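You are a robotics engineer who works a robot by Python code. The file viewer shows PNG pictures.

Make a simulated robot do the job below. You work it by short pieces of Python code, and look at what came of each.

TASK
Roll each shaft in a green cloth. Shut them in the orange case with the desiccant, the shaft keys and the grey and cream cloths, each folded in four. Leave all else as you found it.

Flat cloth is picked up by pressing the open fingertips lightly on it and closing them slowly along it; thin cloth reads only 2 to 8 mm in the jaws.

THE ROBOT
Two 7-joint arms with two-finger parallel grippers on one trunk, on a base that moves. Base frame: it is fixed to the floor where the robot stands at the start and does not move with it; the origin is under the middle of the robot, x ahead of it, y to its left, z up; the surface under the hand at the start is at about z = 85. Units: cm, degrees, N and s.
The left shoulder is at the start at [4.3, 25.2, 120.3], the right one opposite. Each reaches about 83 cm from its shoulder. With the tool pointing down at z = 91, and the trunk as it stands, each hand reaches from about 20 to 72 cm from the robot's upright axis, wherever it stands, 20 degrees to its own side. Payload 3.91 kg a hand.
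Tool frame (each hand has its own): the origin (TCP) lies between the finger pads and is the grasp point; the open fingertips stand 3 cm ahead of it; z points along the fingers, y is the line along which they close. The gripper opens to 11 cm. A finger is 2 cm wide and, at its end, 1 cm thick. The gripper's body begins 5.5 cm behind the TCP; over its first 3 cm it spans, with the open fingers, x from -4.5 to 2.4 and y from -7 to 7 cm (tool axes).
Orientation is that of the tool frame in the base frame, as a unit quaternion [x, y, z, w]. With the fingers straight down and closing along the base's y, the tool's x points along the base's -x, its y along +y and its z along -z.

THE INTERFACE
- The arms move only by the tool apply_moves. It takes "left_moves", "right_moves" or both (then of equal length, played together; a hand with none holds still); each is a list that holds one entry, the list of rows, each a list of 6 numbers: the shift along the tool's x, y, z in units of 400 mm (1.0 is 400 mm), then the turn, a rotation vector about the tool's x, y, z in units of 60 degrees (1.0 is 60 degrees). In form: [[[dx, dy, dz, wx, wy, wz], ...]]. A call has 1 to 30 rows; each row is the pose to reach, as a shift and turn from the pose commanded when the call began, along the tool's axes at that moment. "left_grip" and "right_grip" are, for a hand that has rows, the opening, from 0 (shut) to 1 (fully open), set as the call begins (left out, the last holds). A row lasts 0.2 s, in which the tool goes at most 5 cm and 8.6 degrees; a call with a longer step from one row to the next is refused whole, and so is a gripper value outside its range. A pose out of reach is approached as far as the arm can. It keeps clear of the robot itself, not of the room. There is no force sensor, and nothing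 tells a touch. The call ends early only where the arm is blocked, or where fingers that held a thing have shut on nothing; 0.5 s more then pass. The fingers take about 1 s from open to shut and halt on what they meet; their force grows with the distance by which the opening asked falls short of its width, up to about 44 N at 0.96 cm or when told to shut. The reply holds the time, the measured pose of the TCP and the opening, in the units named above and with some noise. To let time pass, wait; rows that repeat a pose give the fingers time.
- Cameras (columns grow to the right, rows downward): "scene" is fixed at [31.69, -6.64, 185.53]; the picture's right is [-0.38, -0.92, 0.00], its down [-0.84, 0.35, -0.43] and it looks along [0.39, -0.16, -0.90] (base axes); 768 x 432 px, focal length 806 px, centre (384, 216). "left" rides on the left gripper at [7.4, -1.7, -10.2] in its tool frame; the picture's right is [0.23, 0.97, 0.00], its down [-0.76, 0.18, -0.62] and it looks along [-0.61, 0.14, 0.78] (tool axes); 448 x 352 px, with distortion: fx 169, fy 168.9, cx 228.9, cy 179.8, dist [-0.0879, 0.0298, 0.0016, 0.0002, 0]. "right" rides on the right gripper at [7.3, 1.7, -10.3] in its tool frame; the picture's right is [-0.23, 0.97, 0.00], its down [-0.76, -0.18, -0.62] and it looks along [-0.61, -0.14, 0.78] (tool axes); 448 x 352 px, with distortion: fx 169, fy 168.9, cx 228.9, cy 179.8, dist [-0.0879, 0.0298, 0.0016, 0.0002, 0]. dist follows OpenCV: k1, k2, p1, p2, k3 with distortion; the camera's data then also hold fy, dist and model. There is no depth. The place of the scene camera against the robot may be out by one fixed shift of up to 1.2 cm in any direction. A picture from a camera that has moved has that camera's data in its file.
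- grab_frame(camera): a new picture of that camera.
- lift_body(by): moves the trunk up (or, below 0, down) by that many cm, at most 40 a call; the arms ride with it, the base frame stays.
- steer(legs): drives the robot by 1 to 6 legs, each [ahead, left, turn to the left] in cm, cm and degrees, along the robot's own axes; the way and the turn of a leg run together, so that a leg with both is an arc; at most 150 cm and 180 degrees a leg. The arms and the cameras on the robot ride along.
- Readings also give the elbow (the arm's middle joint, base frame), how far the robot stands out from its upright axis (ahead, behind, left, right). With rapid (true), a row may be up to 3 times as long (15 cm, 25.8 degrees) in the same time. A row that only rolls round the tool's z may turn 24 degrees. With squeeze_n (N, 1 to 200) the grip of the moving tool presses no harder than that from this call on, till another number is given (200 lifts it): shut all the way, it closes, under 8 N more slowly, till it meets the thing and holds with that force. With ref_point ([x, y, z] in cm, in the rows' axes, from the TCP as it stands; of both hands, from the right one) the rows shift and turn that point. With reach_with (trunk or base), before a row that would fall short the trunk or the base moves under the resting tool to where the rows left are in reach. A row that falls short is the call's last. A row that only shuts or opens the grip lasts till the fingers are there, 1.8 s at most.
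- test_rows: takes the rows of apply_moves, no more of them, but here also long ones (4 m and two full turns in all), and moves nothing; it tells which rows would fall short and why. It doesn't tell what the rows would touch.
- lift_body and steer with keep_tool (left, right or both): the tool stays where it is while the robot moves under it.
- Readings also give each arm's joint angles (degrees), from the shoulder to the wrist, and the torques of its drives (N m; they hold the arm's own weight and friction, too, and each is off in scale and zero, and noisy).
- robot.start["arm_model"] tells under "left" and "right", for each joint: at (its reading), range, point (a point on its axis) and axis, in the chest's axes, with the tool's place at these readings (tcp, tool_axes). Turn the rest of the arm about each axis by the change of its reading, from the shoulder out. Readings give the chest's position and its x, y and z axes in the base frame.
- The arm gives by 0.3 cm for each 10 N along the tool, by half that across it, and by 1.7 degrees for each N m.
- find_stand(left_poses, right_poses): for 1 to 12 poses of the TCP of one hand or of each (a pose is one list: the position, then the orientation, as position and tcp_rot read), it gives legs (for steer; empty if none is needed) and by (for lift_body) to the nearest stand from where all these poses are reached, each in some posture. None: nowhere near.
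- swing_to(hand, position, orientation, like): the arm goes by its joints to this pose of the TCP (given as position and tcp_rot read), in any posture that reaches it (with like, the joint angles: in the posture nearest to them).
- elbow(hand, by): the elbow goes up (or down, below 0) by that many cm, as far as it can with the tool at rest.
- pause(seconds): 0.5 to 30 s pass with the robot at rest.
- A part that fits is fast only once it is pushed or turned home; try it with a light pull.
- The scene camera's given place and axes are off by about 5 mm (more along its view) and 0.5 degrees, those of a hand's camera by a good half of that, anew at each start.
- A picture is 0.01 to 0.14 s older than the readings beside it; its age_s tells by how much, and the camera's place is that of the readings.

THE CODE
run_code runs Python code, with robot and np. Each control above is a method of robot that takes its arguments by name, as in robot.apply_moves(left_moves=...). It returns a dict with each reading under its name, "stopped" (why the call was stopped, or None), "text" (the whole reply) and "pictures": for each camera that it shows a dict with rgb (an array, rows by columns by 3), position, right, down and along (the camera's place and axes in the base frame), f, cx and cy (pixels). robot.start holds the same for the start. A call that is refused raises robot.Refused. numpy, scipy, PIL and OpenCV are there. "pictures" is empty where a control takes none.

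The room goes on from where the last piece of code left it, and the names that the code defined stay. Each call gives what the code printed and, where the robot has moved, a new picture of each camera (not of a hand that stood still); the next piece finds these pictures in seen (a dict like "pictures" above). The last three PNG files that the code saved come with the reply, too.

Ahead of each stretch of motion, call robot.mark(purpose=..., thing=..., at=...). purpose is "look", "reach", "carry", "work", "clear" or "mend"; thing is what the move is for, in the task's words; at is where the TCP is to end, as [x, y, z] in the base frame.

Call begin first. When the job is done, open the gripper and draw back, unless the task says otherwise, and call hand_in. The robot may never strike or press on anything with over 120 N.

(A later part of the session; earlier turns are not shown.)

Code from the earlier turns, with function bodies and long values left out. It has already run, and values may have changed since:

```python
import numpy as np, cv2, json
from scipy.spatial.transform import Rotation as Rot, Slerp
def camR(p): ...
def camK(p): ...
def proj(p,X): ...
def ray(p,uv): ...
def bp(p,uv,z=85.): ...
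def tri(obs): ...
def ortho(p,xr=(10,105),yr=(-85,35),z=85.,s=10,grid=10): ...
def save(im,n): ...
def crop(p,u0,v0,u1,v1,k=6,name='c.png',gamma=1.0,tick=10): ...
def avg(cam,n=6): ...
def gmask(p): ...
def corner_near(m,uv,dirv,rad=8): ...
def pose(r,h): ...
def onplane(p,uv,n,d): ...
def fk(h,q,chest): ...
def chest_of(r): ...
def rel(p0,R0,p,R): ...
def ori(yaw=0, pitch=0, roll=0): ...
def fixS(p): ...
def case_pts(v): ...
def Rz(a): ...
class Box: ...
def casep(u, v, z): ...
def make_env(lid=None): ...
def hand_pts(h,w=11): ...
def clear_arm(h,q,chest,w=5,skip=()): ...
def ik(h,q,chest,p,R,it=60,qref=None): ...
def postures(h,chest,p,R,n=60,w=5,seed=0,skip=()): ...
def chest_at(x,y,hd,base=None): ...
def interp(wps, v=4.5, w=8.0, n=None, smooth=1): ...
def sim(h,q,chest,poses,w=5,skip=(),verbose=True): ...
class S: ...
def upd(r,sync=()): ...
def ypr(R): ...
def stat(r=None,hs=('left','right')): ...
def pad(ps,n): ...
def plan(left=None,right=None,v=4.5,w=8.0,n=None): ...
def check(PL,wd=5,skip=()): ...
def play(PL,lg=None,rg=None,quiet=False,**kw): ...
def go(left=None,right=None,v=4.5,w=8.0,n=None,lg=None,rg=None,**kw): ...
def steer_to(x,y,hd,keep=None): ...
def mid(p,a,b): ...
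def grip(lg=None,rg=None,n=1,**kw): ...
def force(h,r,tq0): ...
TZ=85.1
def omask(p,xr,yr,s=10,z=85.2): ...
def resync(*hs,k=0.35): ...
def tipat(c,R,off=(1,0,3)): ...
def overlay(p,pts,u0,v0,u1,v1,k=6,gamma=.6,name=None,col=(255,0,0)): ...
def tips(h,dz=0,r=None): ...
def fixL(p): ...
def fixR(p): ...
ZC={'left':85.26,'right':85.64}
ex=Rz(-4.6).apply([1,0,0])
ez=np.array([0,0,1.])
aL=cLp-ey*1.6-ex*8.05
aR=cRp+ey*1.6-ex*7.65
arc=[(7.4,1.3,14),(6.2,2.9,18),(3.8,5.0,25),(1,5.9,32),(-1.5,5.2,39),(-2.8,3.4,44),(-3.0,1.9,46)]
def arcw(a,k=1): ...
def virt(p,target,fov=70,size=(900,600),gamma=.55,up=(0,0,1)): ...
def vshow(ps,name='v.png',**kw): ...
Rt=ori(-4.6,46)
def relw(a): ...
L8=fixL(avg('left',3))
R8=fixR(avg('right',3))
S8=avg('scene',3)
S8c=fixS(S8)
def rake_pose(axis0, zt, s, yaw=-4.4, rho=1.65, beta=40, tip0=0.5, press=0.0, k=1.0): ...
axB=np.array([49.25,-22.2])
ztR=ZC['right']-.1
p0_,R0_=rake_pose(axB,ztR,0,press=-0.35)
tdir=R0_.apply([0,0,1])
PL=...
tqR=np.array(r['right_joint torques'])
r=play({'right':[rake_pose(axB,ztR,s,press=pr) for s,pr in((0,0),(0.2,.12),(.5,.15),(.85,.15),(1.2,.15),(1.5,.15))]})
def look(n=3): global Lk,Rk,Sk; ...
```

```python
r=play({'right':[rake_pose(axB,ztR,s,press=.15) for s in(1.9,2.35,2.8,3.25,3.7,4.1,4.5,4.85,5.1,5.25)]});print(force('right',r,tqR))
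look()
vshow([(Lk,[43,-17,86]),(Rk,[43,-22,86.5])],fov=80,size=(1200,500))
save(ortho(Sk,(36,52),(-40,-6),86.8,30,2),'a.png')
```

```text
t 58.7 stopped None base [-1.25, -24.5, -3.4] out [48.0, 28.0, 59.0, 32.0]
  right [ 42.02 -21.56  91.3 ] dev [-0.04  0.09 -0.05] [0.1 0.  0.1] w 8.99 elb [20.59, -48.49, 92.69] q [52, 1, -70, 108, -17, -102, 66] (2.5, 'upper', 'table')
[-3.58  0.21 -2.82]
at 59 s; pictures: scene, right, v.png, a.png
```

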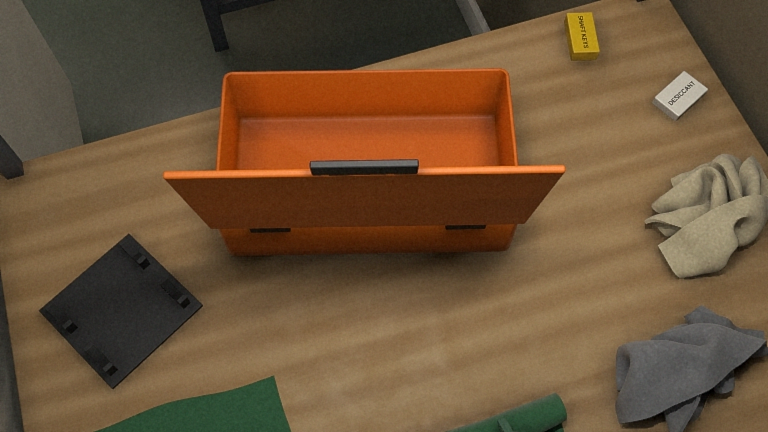

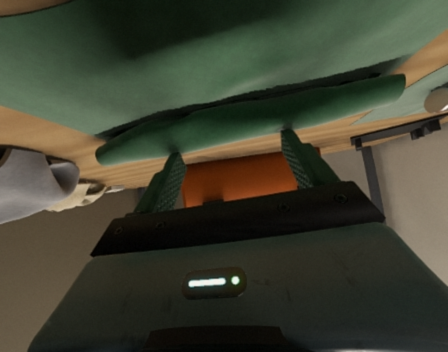

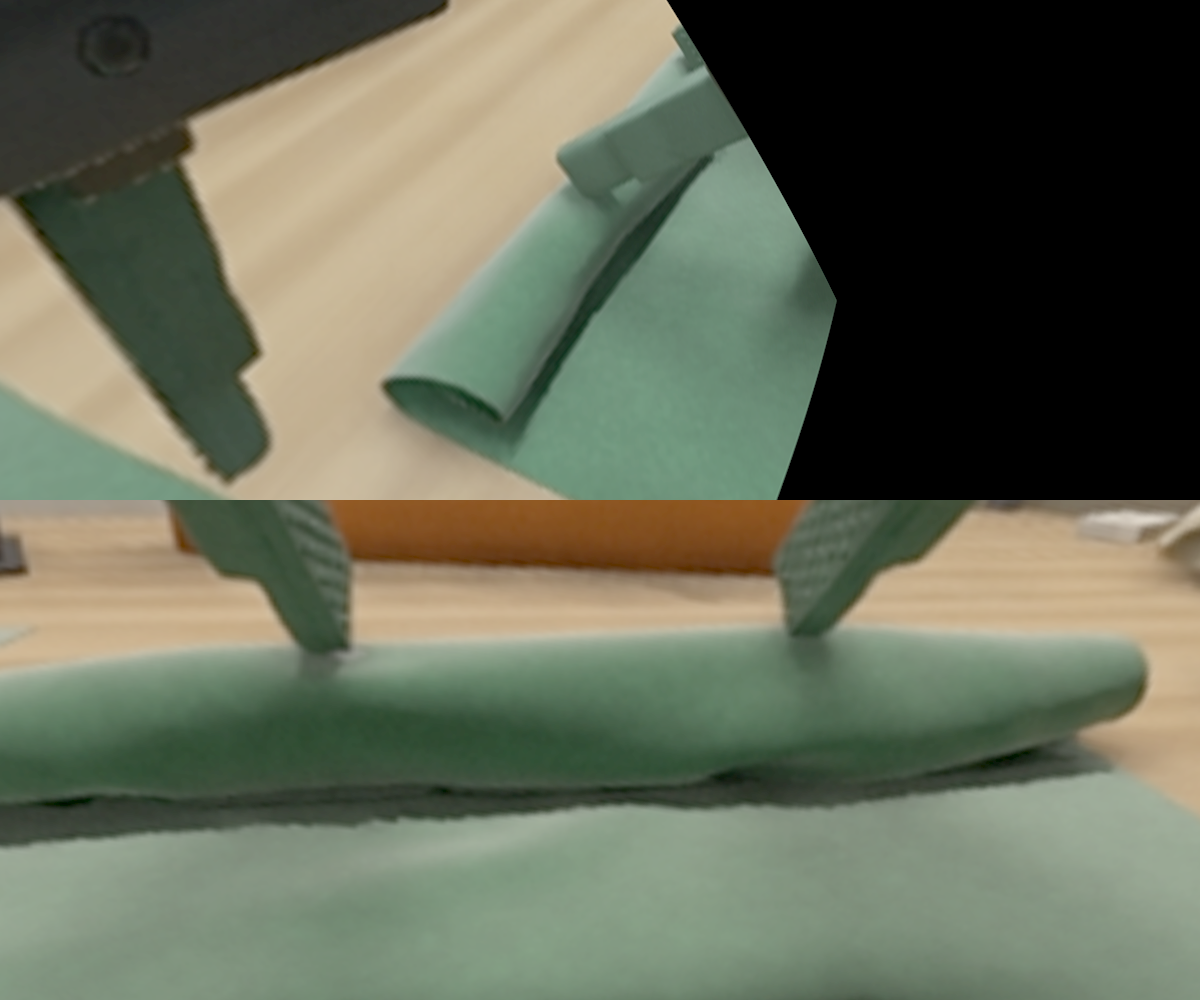

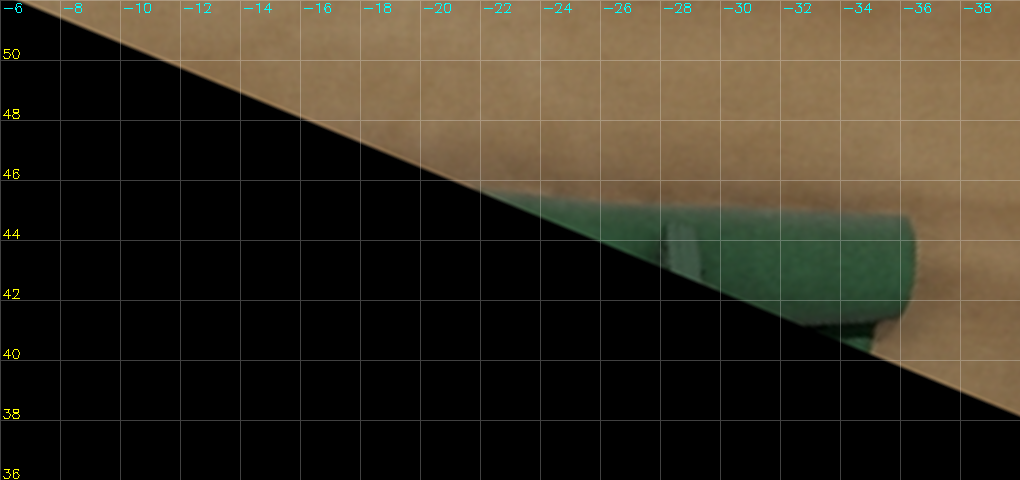

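```python
SS=(0,0.25,.7,1.25,1.85,2.45,3.05,3.65,4.2,4.7,5.1,5.4,5.55)
def stroke(h,ax,zt,rho,yaw=-4.4,ss=SS,beta=40,gap=.45):
    p,R=S.cmd[h];p0,R0=rake_pose(ax,zt,0,yaw,rho,beta,press=-gap);td=R0.apply([0,0,1])
    app=interp([(p,R),(p+[0.3,0,.6],R),(p0-td*3.2+[0,0,.5],R0),(p0,R0)],1.6)
    return app+[rake_pose(ax,zt,s,yaw,rho,beta,press=(0 if s==0 else .15)) for s in ss]
def test(PL):
    a={h+'_moves':[[[float(x) for x in rel(*S.cmd[h],p,R)] for p,R in ps[:30]]] for h,ps in PL.items()}
    print(robot.test_rows(**a)['text'])
axB2=axB-ex[:2]*5.15
PL={'right':stroke('right',axB2,ztR,1.75)};check(PL,9);test(PL)
test({'right':[rake_pose(axB2-ex[:2]*5.5,ztR,s,rho=1.85) for s in(0,3,5.5)]})
r=play(PL)
look()
vshow([(Lk,[38,-15,86]),(Rk,[38,-22,86.5])],fov=90,size=(1200,500))
save(np.hstack([ortho(Lk,(26,46),(-24,-4),85.3,30,2),ortho(Lk,(26,46),(-24,-4),86.9,30,2)]),'a.png')
```

```text
right q [  48.    1.  -75.  115.  -22. -108.   68.] elbow [ 19. -48.  91.] worst (2.3, 'cam', 'table', 4) err 0.0
every row is in reach
every row is in reach
t 62.4 stopped None base [-1.25, -24.5, -3.4] out [48.0, 28.0, 59.0, 31.0]
  right [ 36.64 -21.13  91.57] dev [-0.02  0.08  0.01] [0.1 0.1 0.1] w 8.99 elb [18.92, -48.21, 91.51] q [49, 0, -75, 115, -21, -108, 68] (2.9, 'upper', 'table')
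at 62 s; pictures: scene, right, v.png, a.png
```

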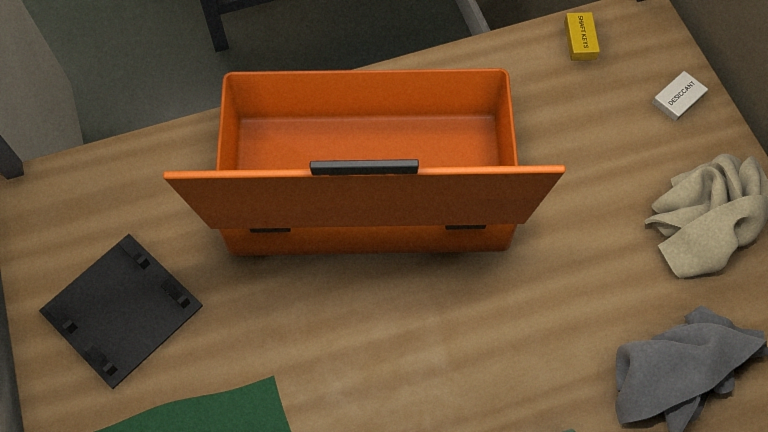

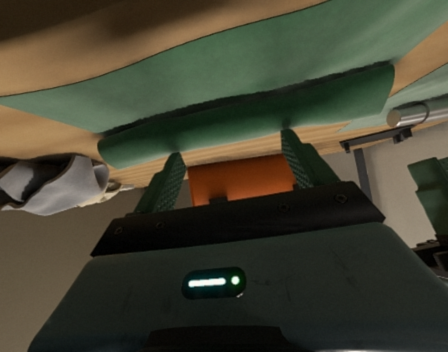

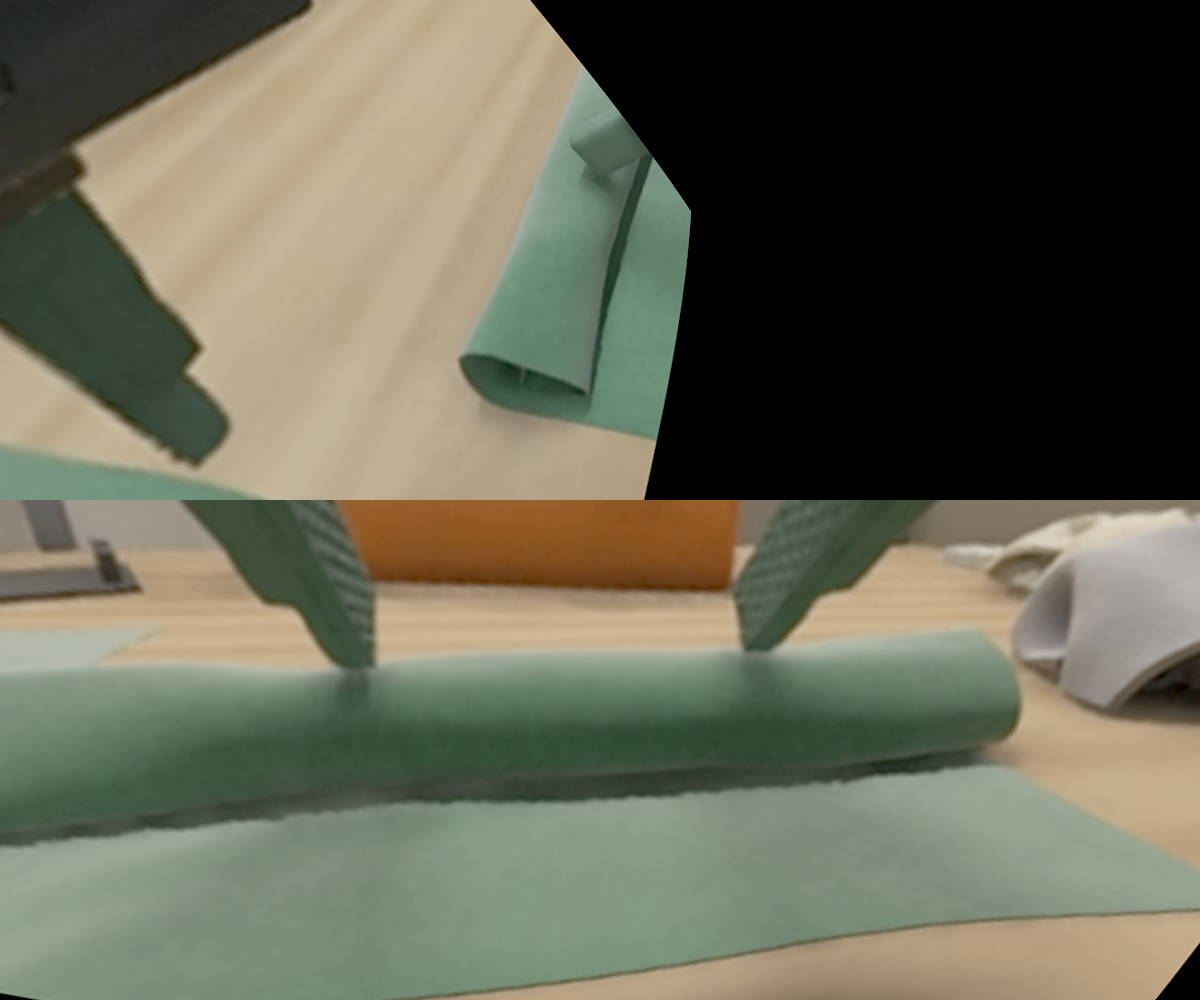

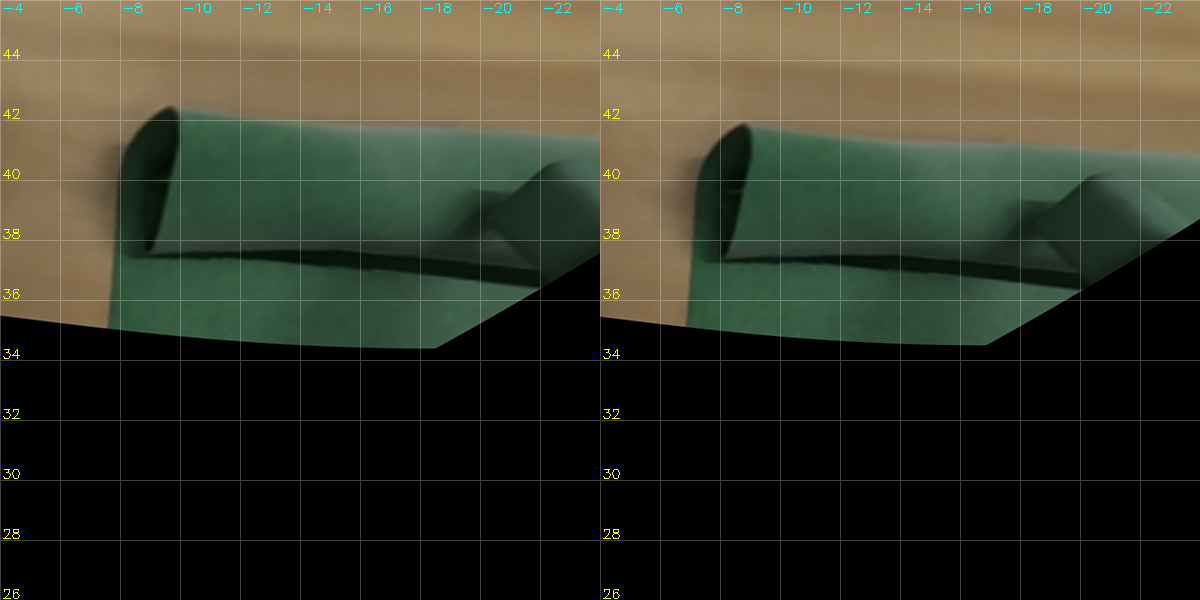

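```python
axB3=axB2-ex[:2]*5.35
print(axB3)
SS3=(0,0.25,.7,1.25,1.85,2.45,3.05,3.65,4.15,4.55,4.8,4.9)
PL={'right':stroke('right',axB3,ztR,1.85,ss=SS3)};check(PL,9)
r=play(PL)
look()
vshow([(Lk,[36,-12,86]),(Rk,[33,-21,86.5])],fov=110,size=(1200,500))
save(np.vstack([ortho(Lk,(26,42),(-38,-4),86.9,30,2),ortho(Rk,(26,42),(-38,-4),85.65,30,2)]),'a.png')
```

```text
[ 38.78 -21.36]
right q [  46.   -0.  -79.  119.  -25. -113.   69.] elbow [ 17. -48.  91.] worst (2.3, 'cam', 'table', 5) err 0.0
t 66.2 stopped None base [-1.25, -24.5, -3.4] out [48.0, 28.0, 59.0, 31.0]
  right [ 32.9  -20.83  91.67] dev [0.03 0.07 0.  ] [0.1 0.1 0. ] w 8.99 elb [14.51, -46.7, 89.49] q [40, -2, -75, 118, -30, -110, 63] (5.7, 'upper', 'table')
at 66 s; pictures: scene, right, v.png, a.png
```

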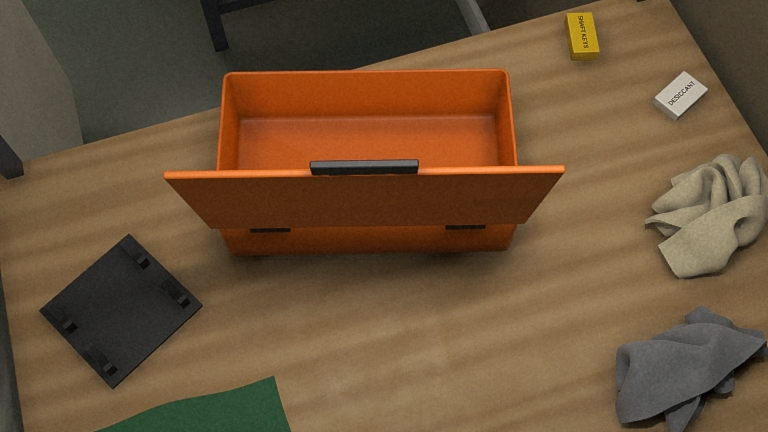

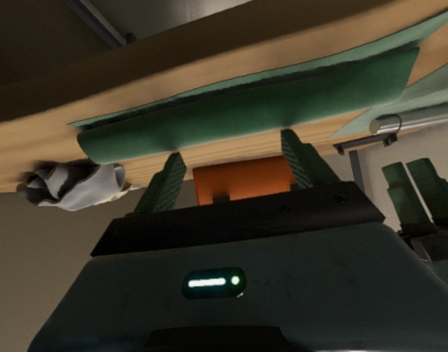

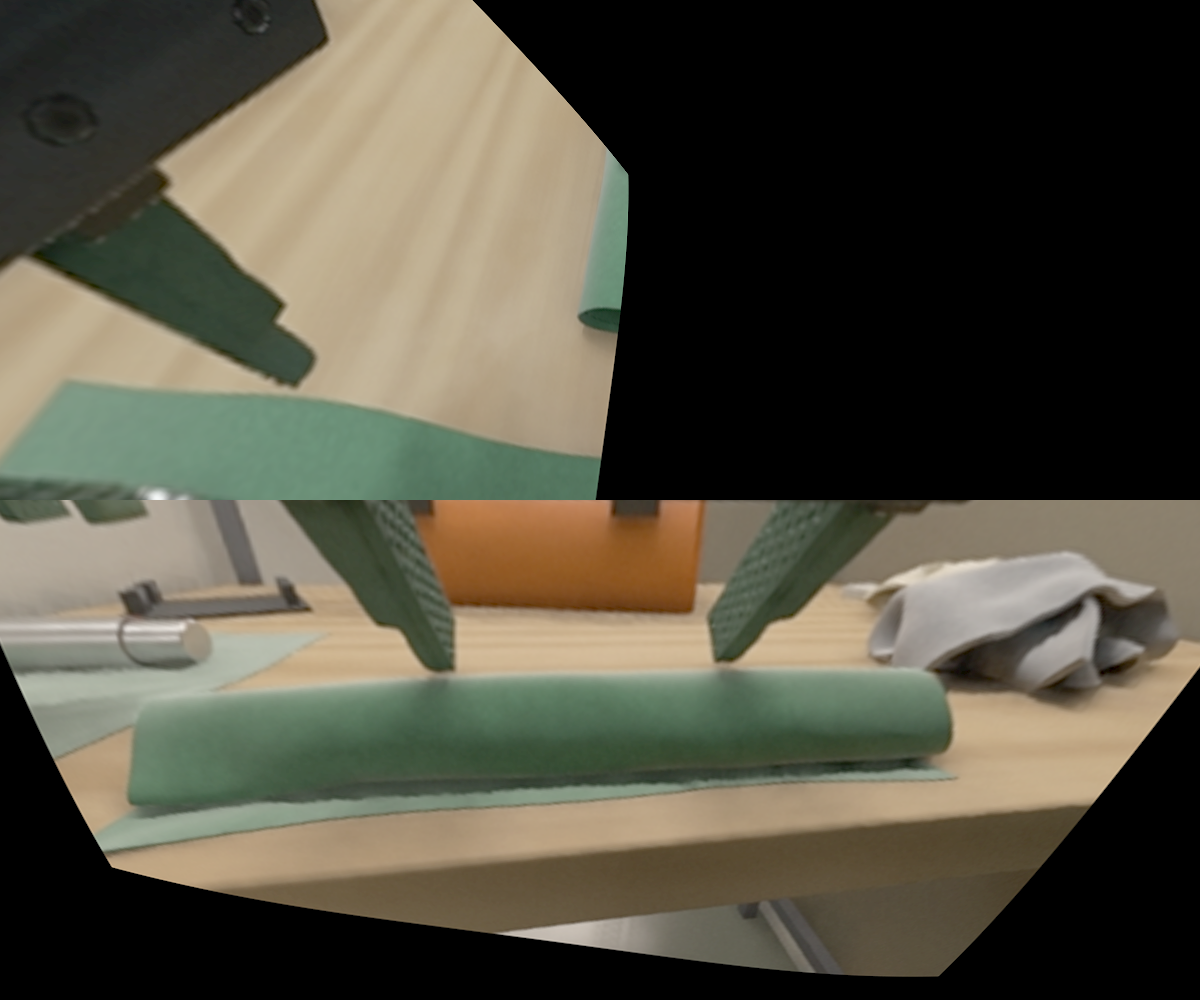

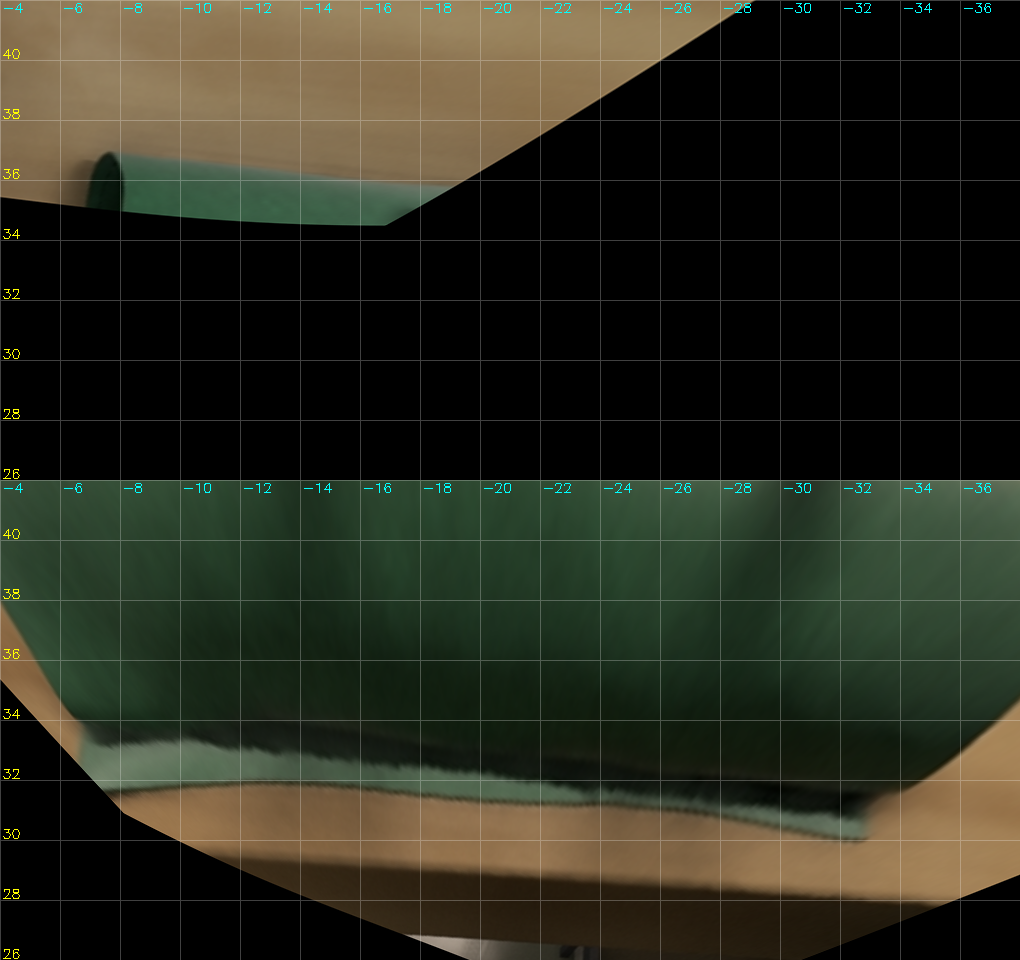

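```python
ENV=make_env()+[Box('rollB',[33.6,-21.3,TZ+1.9],Rz(-5),[2,13.5,1.9])]
RpL=ori(-4.7,20);exA=Rz(-4.7).apply([1,0,0]);eyA=Rz(-4.7).apply([0,1,0])
cLa=np.array([61.0,19.1,85.2]);cRa=np.array([59.2,-0.7,85.5])
aLa=cLa-eyA*1.6-exA*8.1;aRa=cRa+eyA*1.6-exA*7.7
def arcw2(a,k=1,t0=20): return [(tipat(a+exA*(dx*k if dx>0 else dx)+ez*dz,ori(-4.7,max(t,t0))),ori(-4.7,max(t,t0))) for dx,dz,t in arc]
for st in [(2,-18,0),(4,-18,10),(3,-20,15),(0,-15,10),(0,-17,20),(6,-21,10),(-2,-12,12)]:
    ch=chest_at(*st);print(st)
    kp=[(tipat(cLa,RpL),RpL),arcw2(aLa)[3],arcw2(aLa)[-1],rake_pose([52,9.2],85.2,0),rake_pose([41,10],85.2,5)]
    out=[]
    for p,R in kp:
        o=[a for a in postures('left',ch,p,R,25,3) if a[0][5]<0 and a[0][1]<90]
        if not o: out.append(None);continue
        b=max(o,key=lambda a:a[3][0]);out.append((b[3][0],b[3][2],int(b[1][2]),min(a[3][0] for a in o if a[1][2]>b[1][2]-.1)))
    print('  L',out)
    out=[]
    for p,R in [(tipat(cRa,RpL),RpL),arcw2(aRa)[-1]]:
        o=[a for a in postures('right',ch,p,R,25,3) if a[0][5]<0 and a[0][1]<90]
        if not o: out.append(None);continue
        b=max(o,key=lambda a:a[3][0]);out.append((b[3],b[0].round(0).tolist()))
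    print('  R',out)
```

```text
(2, -18, 0)
  L [(4.9, 'cab', 103, -3.0), (4.3, 'cab', 93, -2.5), (4.3, 'table', 87, -0.2), (1.9, 'table', 87, -0.1), None]
  R [None, ((4.6, 'cam', 'table'), [69.0, -23.0, -81.0, 69.0, -0.0, -95.0, 85.0])]
(4, -18, 10)
  L [(4.9, 'cab', 100, -1.7), (4.9, 'cab', 93, -1.3), (4.3, 'table', 87, 2.1), (1.9, 'table', 89, 1.9), None]
  R [((7.9, 'body', 'table'), [78.0, -13.0, -62.0, 55.0, 26.0, -90.0, 70.0]), ((1.9, 'upper', 'rollB'), [44.0, -23.0, -55.0, 81.0, -36.0, -96.0, 64.0])]
(3, -20, 15)
  L [(4.9, 'cab', 102, 1.9), (5.9, 'cab', 95, 0.4), (4.3, 'table', 89, 3.3), (1.9, 'table', 90, 1.9), (8.0, 'table', 87, 8.0)]
  R [((7.9, 'body', 'table'), [79.0, -9.0, -62.0, 54.0, 28.0, -90.0, 72.0]), ((1.8, 'upper', 'rollB'), [45.0, -23.0, -50.0, 79.0, -38.0, -96.0, 64.0])]
(0, -15, 10)
  L [(4.9, 'cab', 102, -0.4), (6.3, 'cab', 95, -1.4), (4.3, 'table', 89, 1.7), (1.9, 'table', 91, 1.9), (8.0, 'table', 87, 8.0)]
  R [((7.9, 'body', 'table'), [80.0, -10.0, -60.0, 51.0, 27.0, -87.0, 65.0]), ((4.6, 'cam', 'table'), [41.0, -23.0, -45.0, 84.0, -40.0, -90.0, 55.0])]
(0, -17, 20)
  L [(4.9, 'cab', 105, 4.9), (6.3, 'cab', 97, 2.1), (4.3, 'table', 92, 3.4), (1.9, 'table', 106, 1.9), (8.0, 'table', 88, 8.0)]
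  R [((7.9, 'body', 'table'), [77.0, 2.0, -57.0, 64.0, 28.0, -93.0, 71.0]), ((4.6, 'fore', 'rollB'), [37.0, -23.0, -36.0, 89.0, -48.0, -90.0, 53.0])]
(6, -21, 10)
  L [(4.9, 'cab', 100, -1.0), (4.6, 'cab', 95, -0.1), (4.3, 'table', 87, 2.4), (1.9, 'table', 87, 1.9), None]
  R [((7.9, 'body', 'table'), [78.0, -17.0, -63.0, 51.0, 25.0, -90.0, 72.0]), ((0.5, 'upper', 'rollB'), [53.0, -23.0, -66.0, 75.0, -24.0, -102.0, 76.0])]
(-2, -12, 12)
  L [(4.9, 'cab', 103, 1.1), (6.3, 'cab', 96, -0.6), (4.3, 'table', 91, 1.6), (1.9, 'table', 94, 1.9), (8.0, 'table', 89, 8.0)]
  R [((7.9, 'body', 'table'), [78.0, -3.0, -57.0, 57.0, 28.0, -88.0, 63.0]), ((4.6, 'cam', 'table'), [36.0, -23.0, -36.0, 90.0, -44.0, -86.0, 47.0])]
at 66 s; pictures: none, as the robot has not moved
```

```python
robot.mark(purpose='clear',thing='shaft in green cloth',at=[45,-29,97])
p,R=S.cmd['right']
PL=plan(right=[(p+[0.3,0,2.0],R),([45,-29,97],ori(-15,25))],v=3.5);check(PL,4);r=play(PL,rg=3.6)
for u in (0,.25,.5,.75,1):
    ch=chest_at(-1.25+1.25*u,-24.5+7.5*u,-3.4+23.4*u);print([clear_arm(h,r[h+'_joint angles'],ch,4) for h in('left','right')])
```

```text
right q [  41.  -23.  -28.  108.  -29. -115.   27.] elbow [ 16. -36.  93.] worst (2.3, 'finger', 'rollB', 0) err 0.6
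t 67.4 stopped None base [-1.26, -24.5, -3.4] out [48.0, 28.0, 59.0, 32.0]
  right [ 40.1  -25.61  95.59] dev [-4.9   3.39 -1.41] [-1.9 -9.9  4.3] w 3.58 elb [15.3, -42.02, 90.69] q [40, -11, -48, 116, -23, -115, 44] (5.7, 'upper', 'table')
[(2.2, 'upper', 'cab'), (5.8, 'upper', 'table')]
[(4.0, 'fore', 'cab'), (4.2, 'upper', 'table')]
[(4.7, 'fore', 'cab'), (2.9, 'upper', 'table')]
[(4.6, 'fore', 'cab'), (1.8, 'upper', 'table')]
[(2.9, 'body', 'cab'), (0.9, 'upper', 'table')]
at 67 s; pictures: scene, right
```

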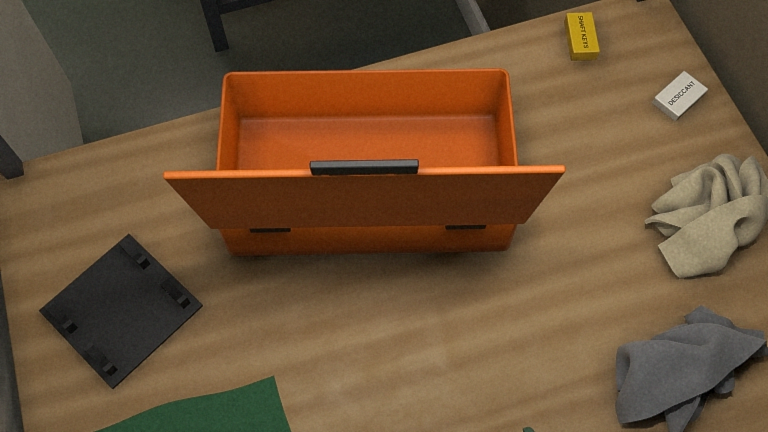

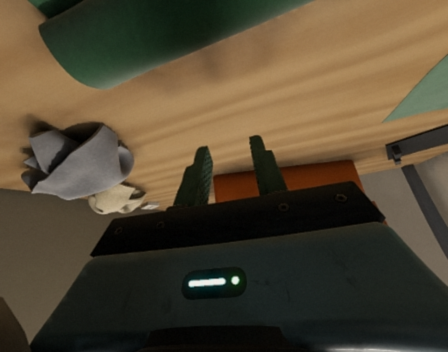

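```python
print(r['text']); print(PL['right'][2][0],PL['right'][3][0],len(PL['right']))
```

```text
time: 67.4
left_position: [45.01, -0.98, 95.96]
left_tcp_rot: [0.171, 0.98, -0.019, 0.104]
left_grip_width: 2.98
left_joint angles: [84.5, 58.5, -70.8, 120.3, 69.9, -85.5, 42.8]
left_joint torques: [14.05, 3.2, 7.58, 1.48, -0.06, 0.03, 0.12]
left_elbow: [24.58, 26.29, 112.79]
right_position: [40.1, -25.61, 95.59]
right_tcp_rot: [0.09, 0.95, -0.025, 0.3]
right_grip_width: 3.58
right_joint angles: [39.8, -11.0, -48.2, 115.8, -22.8, -115.4, 43.5]
right_joint torques: [10.89, -7.88, 0.17, 5.44, -0.47, 0.45, 0.07]
right_elbow: [15.3, -42.02, 90.69]
right hand out of reach, approached as far as the arm can: row 4 (row 4: the arm would meet the robot's body; short by 2.7 cm and 5.0 degrees)
right joints allow a turn about the tool's z of: [0.0, -210.0]
trunk travel left (down, up): [-45.8, 5.6]
robot x, y, heading: [-1.26, -24.5, -3.4]
stands out: [48.0, 28.0, 59.0, 32.0]
chest position: [1.24, -24.47, 120.84]
chest axes: [[0.9426, -0.0556, -0.3292], [0.0589, 0.9983, -0.0001], [0.3286, -0.0193, 0.9443]]
[ 39.62 -25.32  95.48] [ 42.31 -27.16  96.24] 5
at 67 s; pictures: none, as the robot has not moved
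```

```python
S.cmd['right']=pose(S.r,'right')
def play(PL,lg=None,rg=None,quiet=False,force_=False,**kw):
    N=len(next(iter(PL.values())))
    for i in range(0,N,30):
        a={}
        for h,ps in PL.items():
            a[h+'_moves']=[[[float(x) for x in rel(*S.cmd[h],p,R)] for p,R in ps[i:i+30]]]
        if not force_ and N>1:
            t=robot.test_rows(**a)['text']
            if 'every row is in reach' not in t or 'short' in t: raise RuntimeError(t)
        a.update(kw)
        if lg is not None and i==0: a['left_grip']=float(np.clip(lg/11,0,1))
        if rg is not None and i==0: a['right_grip']=float(np.clip(rg/11,0,1))
        r=upd(robot.apply_moves(**a))
        for h,ps in PL.items(): S.cmd[h]=ps[i:i+30][-1]
        if r['stopped'] or 'out of reach' in r['text']:
            for h in PL: S.cmd[h]=pose(r,h)
            raise RuntimeError(r['text'])
    if not quiet: stat(hs=list(PL))
    return r
r=upd(robot.elbow(hand='right',by=9),['right']);stat(hs=['right'])
for u in (0,.25,.5,.75,1):
    ch=chest_at(-1.25+1.25*u,-24.5+7.5*u,-3.4+23.4*u);print([clear_arm(h,r[h+'_joint angles'],ch,4) for h in('left','right')])
```

```text
t 67.8 stopped None base [-1.25, -24.5, -3.4] out [48.0, 28.0, 59.0, 32.0]
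  right [ 40.11 -25.6   95.6 ] dev [0. 0. 0.] [0. 0. 0.] w 3.58 elb [15.29, -42.11, 90.72] q [40, -11, -48, 116, -23, -115, 44] (5.7, 'upper', 'table')
[(2.2, 'upper', 'cab'), (5.8, 'upper', 'table')]
[(4.0, 'fore', 'cab'), (4.2, 'upper', 'table')]
[(4.7, 'fore', 'cab'), (2.8, 'upper', 'table')]
[(4.6, 'fore', 'cab'), (1.7, 'upper', 'table')]
[(2.9, 'body', 'cab'), (0.9, 'upper', 'table')]
at 68 s; pictures: scene
```

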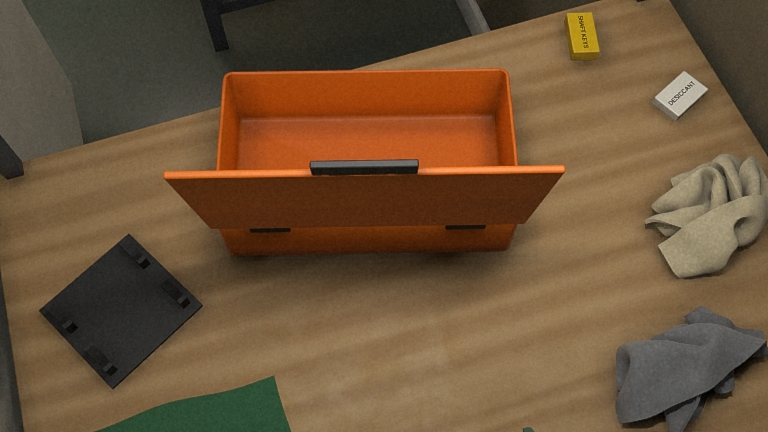

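```python
print([l for l in r['text'].split('\n') if 'elbow' in l])
PL=plan(right=[([53,-27,99],ori(0,45))],v=4);check(PL,4);test(PL)
q=sim('right',r['right_joint angles'],chest_of(r),PL['right'],4)
for u in (0,.5,1):
    ch=chest_at(-1.25+1.25*u,-24.5+7.5*u,-3.4+23.4*u);print(clear_arm('right',q,ch,4),fk('right',q,ch)[0])
ch=chest_at(0,-17,20);t,R_,_,_=fk('right',q,ch)
q=sim('right',q,ch,interp([(t,Rot.from_matrix(R_)),(tipat(cRa+ez*4,RpL),RpL),(tipat(cRa,RpL),RpL)]),4)
q=sim('right',q,ch,interp([(tipat(cRa,RpL),RpL)]+arcw2(aRa),1.5),1)
q=r['left_joint angles'];t,R_,_,_=fk('left',q,ch)
q=sim('left',q,ch,interp([(t,Rot.from_matrix(R_)),(tipat(cLa+ez*5,RpL),RpL),(tipat(cLa,RpL),RpL)]),4)
q=sim('left',q,ch,interp([(tipat(cLa,RpL),RpL)]+arcw2(aLa),1.5),1)
```

```text
['left_elbow: [24.58, 26.29, 112.79]', 'right_elbow: [15.29, -42.11, 90.72]']
right q [ 53.  -8. -39. 102. -11. -96.  34.] elbow [ 22. -45.  94.] worst (3.0, 'upper', 'table', 3) err 0.0
every row is in reach
right q [ 53.  -8. -39. 102. -11. -96.  34.] elbow [ 22. -45.  94.] worst (3.0, 'upper', 'table', 3) err 0.0
(3.1, 'upper', 'table') [ 52.91 -27.19  99.12]
(-0.3, 'upper', 'rollB') [ 52.95 -12.4   99.12]
(-1.6, 'upper', 'rollB') [50.77  2.04 99.12]
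right q [ 63. -15. -22.  64. -10. -96.  48.] elbow [ 32. -22.  99.] worst (-1.0, 'upper', 'rollB', 0) err 0.0
right q [ 46. -13. -47.  89. -33. -99.  63.] elbow [ 25. -24.  93.] worst (0.3, 'upper', 'rollB', 9) err 0.0
left q [ 90.  11. -73.  43.  66. -65.   6.] elbow [ 24.  22. 110.] worst (-0.9, 'fore', 'cab', 3) err 0.0
left q [ 73.  44. -72. 103.  35. -50.  42.] elbow [  8.  35. 106.] worst (0.2, 'fore', 'cab', 5) err 0.0
at 68 s; pictures: scene
```

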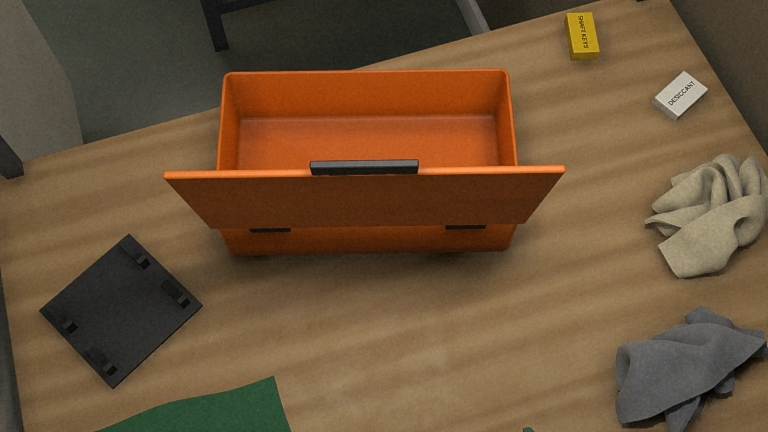

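```python
robot.mark(purpose='reach',thing='green cloth',at=[59.5,-0.7,89])
r=play(PL)
r=upd(robot.elbow(hand='right',by=9),['right'])
r=upd(robot.elbow(hand='left',by=-13),['left']);stat()
for u in (0,.25,.5,.75,1):
    ch=chest_at(-1.25+1.25*u,-24.5+7.5*u,-3.4+23.4*u);print([clear_arm(h,r[h+'_joint angles'],ch,4) for h in('left','right')])
q=r['right_joint angles'];t,R_,_,_=fk('right',q,ch)
q=sim('right',q,ch,interp([(t,Rot.from_matrix(R_)),(tipat(cRa+ez*4,RpL),RpL),(tipat(cRa,RpL),RpL)]),4)
q=sim('right',q,ch,interp([(tipat(cRa,RpL),RpL)]+arcw2(aRa),1.5),1)
q=r['left_joint angles'];t,R_,_,_=fk('left',q,ch);print(t)
q=sim('left',q,ch,interp([(t,Rot.from_matrix(R_)),([46,17,95],ori(-4,25)),(tipat(cLa+ez*5,RpL),RpL),(tipat(cLa,RpL),RpL)]),4)
q=sim('left',q,ch,interp([(tipat(cLa,RpL),RpL)]+arcw2(aLa),1.5),1)
```

```text
t 69.1 stopped None base [-1.25, -24.5, -3.4] out [57.0, 28.0, 59.0, 31.0]
  right [ 53.14 -27.    99.02] dev [0.14 0.   0.02] [ 0.3  0.2 -0. ] w 3.58 elb [21.78, -44.19, 94.12] q [52, -8, -38, 102, -12, -96, 33] (3.1, 'upper', 'table')
t 72.1 stopped None base [-1.25, -24.5, -3.4] out [57.0, 28.0, 54.0, 35.0]
  left [45.1  -0.97 96.  ] dev [0. 0. 0.] [0. 0. 0.] w 2.98 elb [22.62, 20.2, 100.1] q [53, 41, -29, 120, 54, -110, 29] (7.9, 'upper', 'cab')
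  right [ 53.06 -27.02  99.02] dev [-0.02  0.    0.07] [ 0.  -0.   0.3] w 3.58 elb [30.19, -55.09, 103.7] q [77, 11, -68, 102, 18, -94, 67] (10.3, 'finger', 'lid')
[(8.0, 'upper', 'cab'), (10.3, 'finger', 'lid')]
[(8.1, 'fore', 'cab'), (10.8, 'cam', 'rollB')]
[(7.6, 'fore', 'cab'), (10.1, 'fore', 'rollB')]
[(6.3, 'fore', 'cab'), (8.7, 'upper', 'rollB')]
[(2.9, 'body', 'cab'), (8.9, 'upper', 'rollB')]
right q [ 77.   2. -58.  64.  28. -93.  71.] elbow [ 39. -28. 104.] worst (7.9, 'body', 'table', 5) err 0.0
right q [  71.    0.  -77.   89.    4. -107.   94.] elbow [ 37. -28. 100.] worst (4.2, 'upper', 'rollB', 11) err 0.0
[33.19 22.84 96.09]
left q [ 81.   5. -43.  43.  40. -74.  -1.] elbow [ 24.  20. 106.] worst (3.3, 'fore', 'cab', 4) err 0.0
left q [ 49.  30. -37. 103.  30. -64.  17.] elbow [ 6. 28. 96.] worst (3.4, 'fore', 'cab', 5) err 0.0
at 72 s; pictures: scene, right
```

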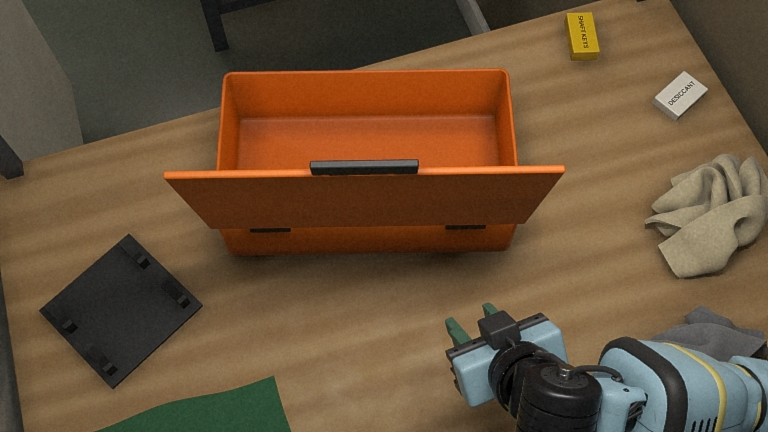

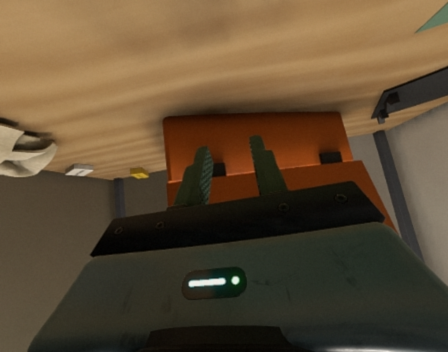

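```python
r=steer_to(0,-17.4,19.5)
RpL=ori(-4.7,15)
PL=plan(left=[([46,17,95],ori(-4,22)),(tipat(cLa+ez*5,RpL),RpL),(tipat(cLa+ez*1.3,RpL),RpL)],right=[(tipat(cRa+ez*4.5,RpL),ori(-2,20)),(tipat(cRa+ez*1.3,RpL),RpL)],v=3.5,w=6)
check(PL,4);r=play(PL,lg=3.6,rg=3.6);resync('left','right');look()
def mark_tips(im,h,xr,yr,s):
    for X in tips(h): cv2.circle(im,(int((yr[1]-X[1])*s),int((xr[1]-X[0])*s)),3,(255,0,0),-1)
    return im
save(np.hstack([mark_tips(ortho(Lk,(48,68),(8,28),85.26,30,2),'left',(48,68),(8,28),30),mark_tips(ortho(Rk,(48,68),(-10,10),85.6,30,2),'right',(48,68),(-10,10),30)]),'b.png')
```

```text
t 73.8 stopped None base [0.12, -17.32, 20.1] out [57.0, 28.0, 54.0, 35.0]
  left [33.14 22.62 96.  ] dev [0. 0. 0.] [0. 0. 0.] w 2.98 elb [4.2, 33.1, 100.11] q [54, 41, -29, 120, 54, -111, 29] (3.0, 'body', 'cab')
  right [50.78  1.94 98.96] dev [0. 0. 0.] [0. 0. 0.] w 3.58 elb [41.09, -32.99, 103.51] q [77, 11, -68, 102, 17, -94, 67] (8.7, 'upper', 'rollB')
left q [ 87.   2. -44.  32.  42. -77.  -5.] elbow [ 26.  18. 109.] worst (3.5, 'fore', 'cab', 5) err 0.0
right q [ 79.   1. -55.  60.  32. -95.  69.] elbow [ 40. -27. 105.] worst (8.6, 'upper', 'rollB', 1) err 0.0
t 76.5 stopped None base [0.11, -17.29, 20.2] out [73.0, 28.0, 32.0, 32.0]
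  left [61.11 19.12 89.67] dev [-0.08  0.04  0.01] [0.1 0.  0.1] w 3.58 elb [25.4, 18.0, 109.71] q [87, 2, -48, 32, 45, -76, -4] (4.9, 'wrist', 'cab')
  right [59.3  -0.68 89.95] dev [-0.09  0.04 -0.01] [-0.1 -0.1  0.2] w 3.58 elb [39.8, -27.21, 104.8] q [78, 1, -54, 60, 31, -95, 68] (9.3, 'upper', 'rollB')
at 76 s; pictures: scene, right, left, b.png
```

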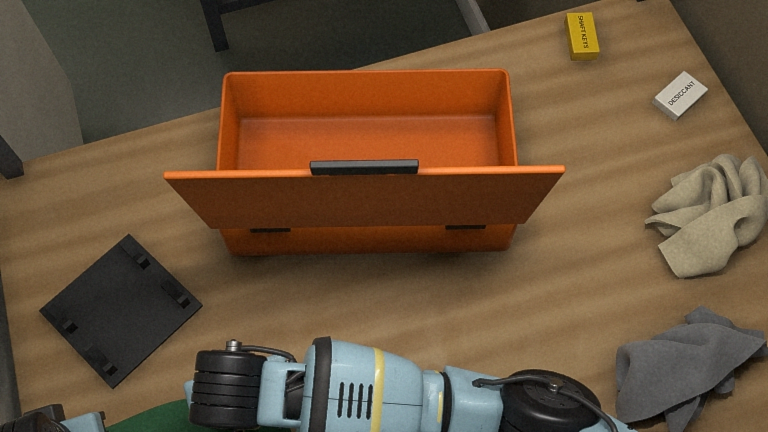

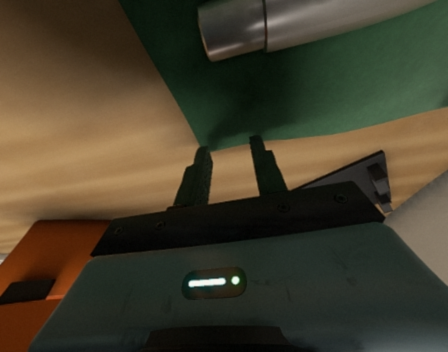

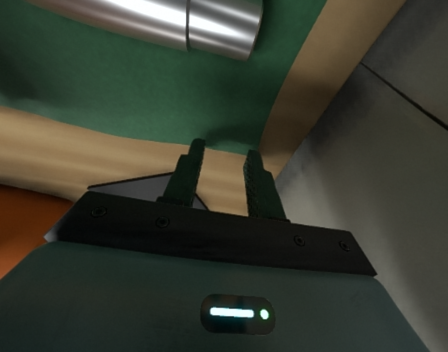

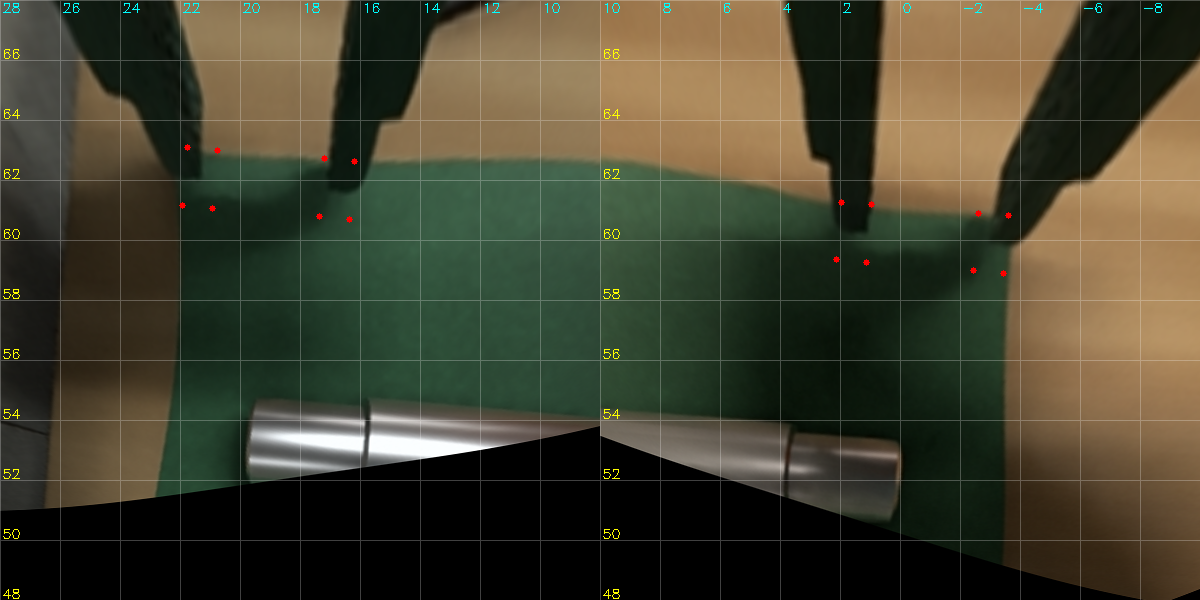

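```python
def pinch(spec,w0,steps=None,over=.28,off=(1,0,3)):
    # spec: hand -> (contact xyz guess, R, shift vector over the whole closing)
    spec={h:(np.array(c,float),R,np.array(sh,float)) for h,(c,R,sh) in spec.items()}
    PL=plan(**{h:[(tipat(c+ez*.5,R,off),R),(tipat(c-ez*over,R,off),R)] for h,(c,R,sh) in spec.items()},v=0.9)
    r=play(PL,quiet=True);zc={}
    for k in range(4):
        dv={h:pose(r,h)[0][2]-S.cmd[h][0][2] for h in spec}
        if all(d>.12 for d in dv.values()): break
        r=play({h:[(S.cmd[h][0]-ez*(.3 if dv[h]<=.12 else 0),S.cmd[h][1])] for h in spec},quiet=True)
    for h,(c,R,sh) in spec.items():
        zc[h]=(pose(r,h)[0]+R.apply(off))[2]; c[2]=zc[h]-over
    print('contact',zc,dv)
    steps=steps or [w0*.72,max(w0*.44,1.3),0]
    for w_ in steps:
        f=1-w_/w0 if w_>0 else 1
        r=play({h:[(tipat(c+sh*f,R,off),R)] for h,(c,R,sh) in spec.items()},quiet=True,**{h[0]+'g':w_ for h in spec})
    stat(hs=list(spec));return zc
robot.mark(purpose='work',thing='green cloth',at=tipat(cLa,RpL).tolist())
cLa=np.array([60.9,18.8,85.26]);cRa=np.array([59.1,-0.4,85.55])
zcA=pinch({'left':(cLa,RpL,-eyA*1.6),'right':(cRa,RpL,eyA*1.6)},3.6)
look();save(np.hstack([crop(Lk,120,40,340,220,4,gamma=.55),crop(Rk,120,40,340,220,4,gamma=.55)]),'c.png')
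```

```text
contact {'left': np.float64(85.33340347603027), 'right': np.float64(85.62340347603028)} {'left': np.float64(0.353403476030266), 'right': np.float64(0.3534034760302802)}
t 79.5 stopped None base [0.11, -17.29, 20.2] out [72.0, 28.0, 32.0, 32.0]
  left [60.98 17.21 88.48] dev [0.02 0.02 0.27] [ 0.  -0.4  0.1] w 0.22 elb [25.19, 17.41, 108.61] q [85, 1, -48, 34, 44, -75, -1] (6.8, 'wrist', 'cab')
  right [59.41  1.25 88.83] dev [-0.01  0.07  0.33] [ 0.  -0.2  0.2] w 0.22 elb [39.1, -25.0, 105.42] q [80, -3, -54, 53, 30, -91, 67] (8.4, 'body', 'table')
at 80 s; pictures: scene, right, left, c.png
```

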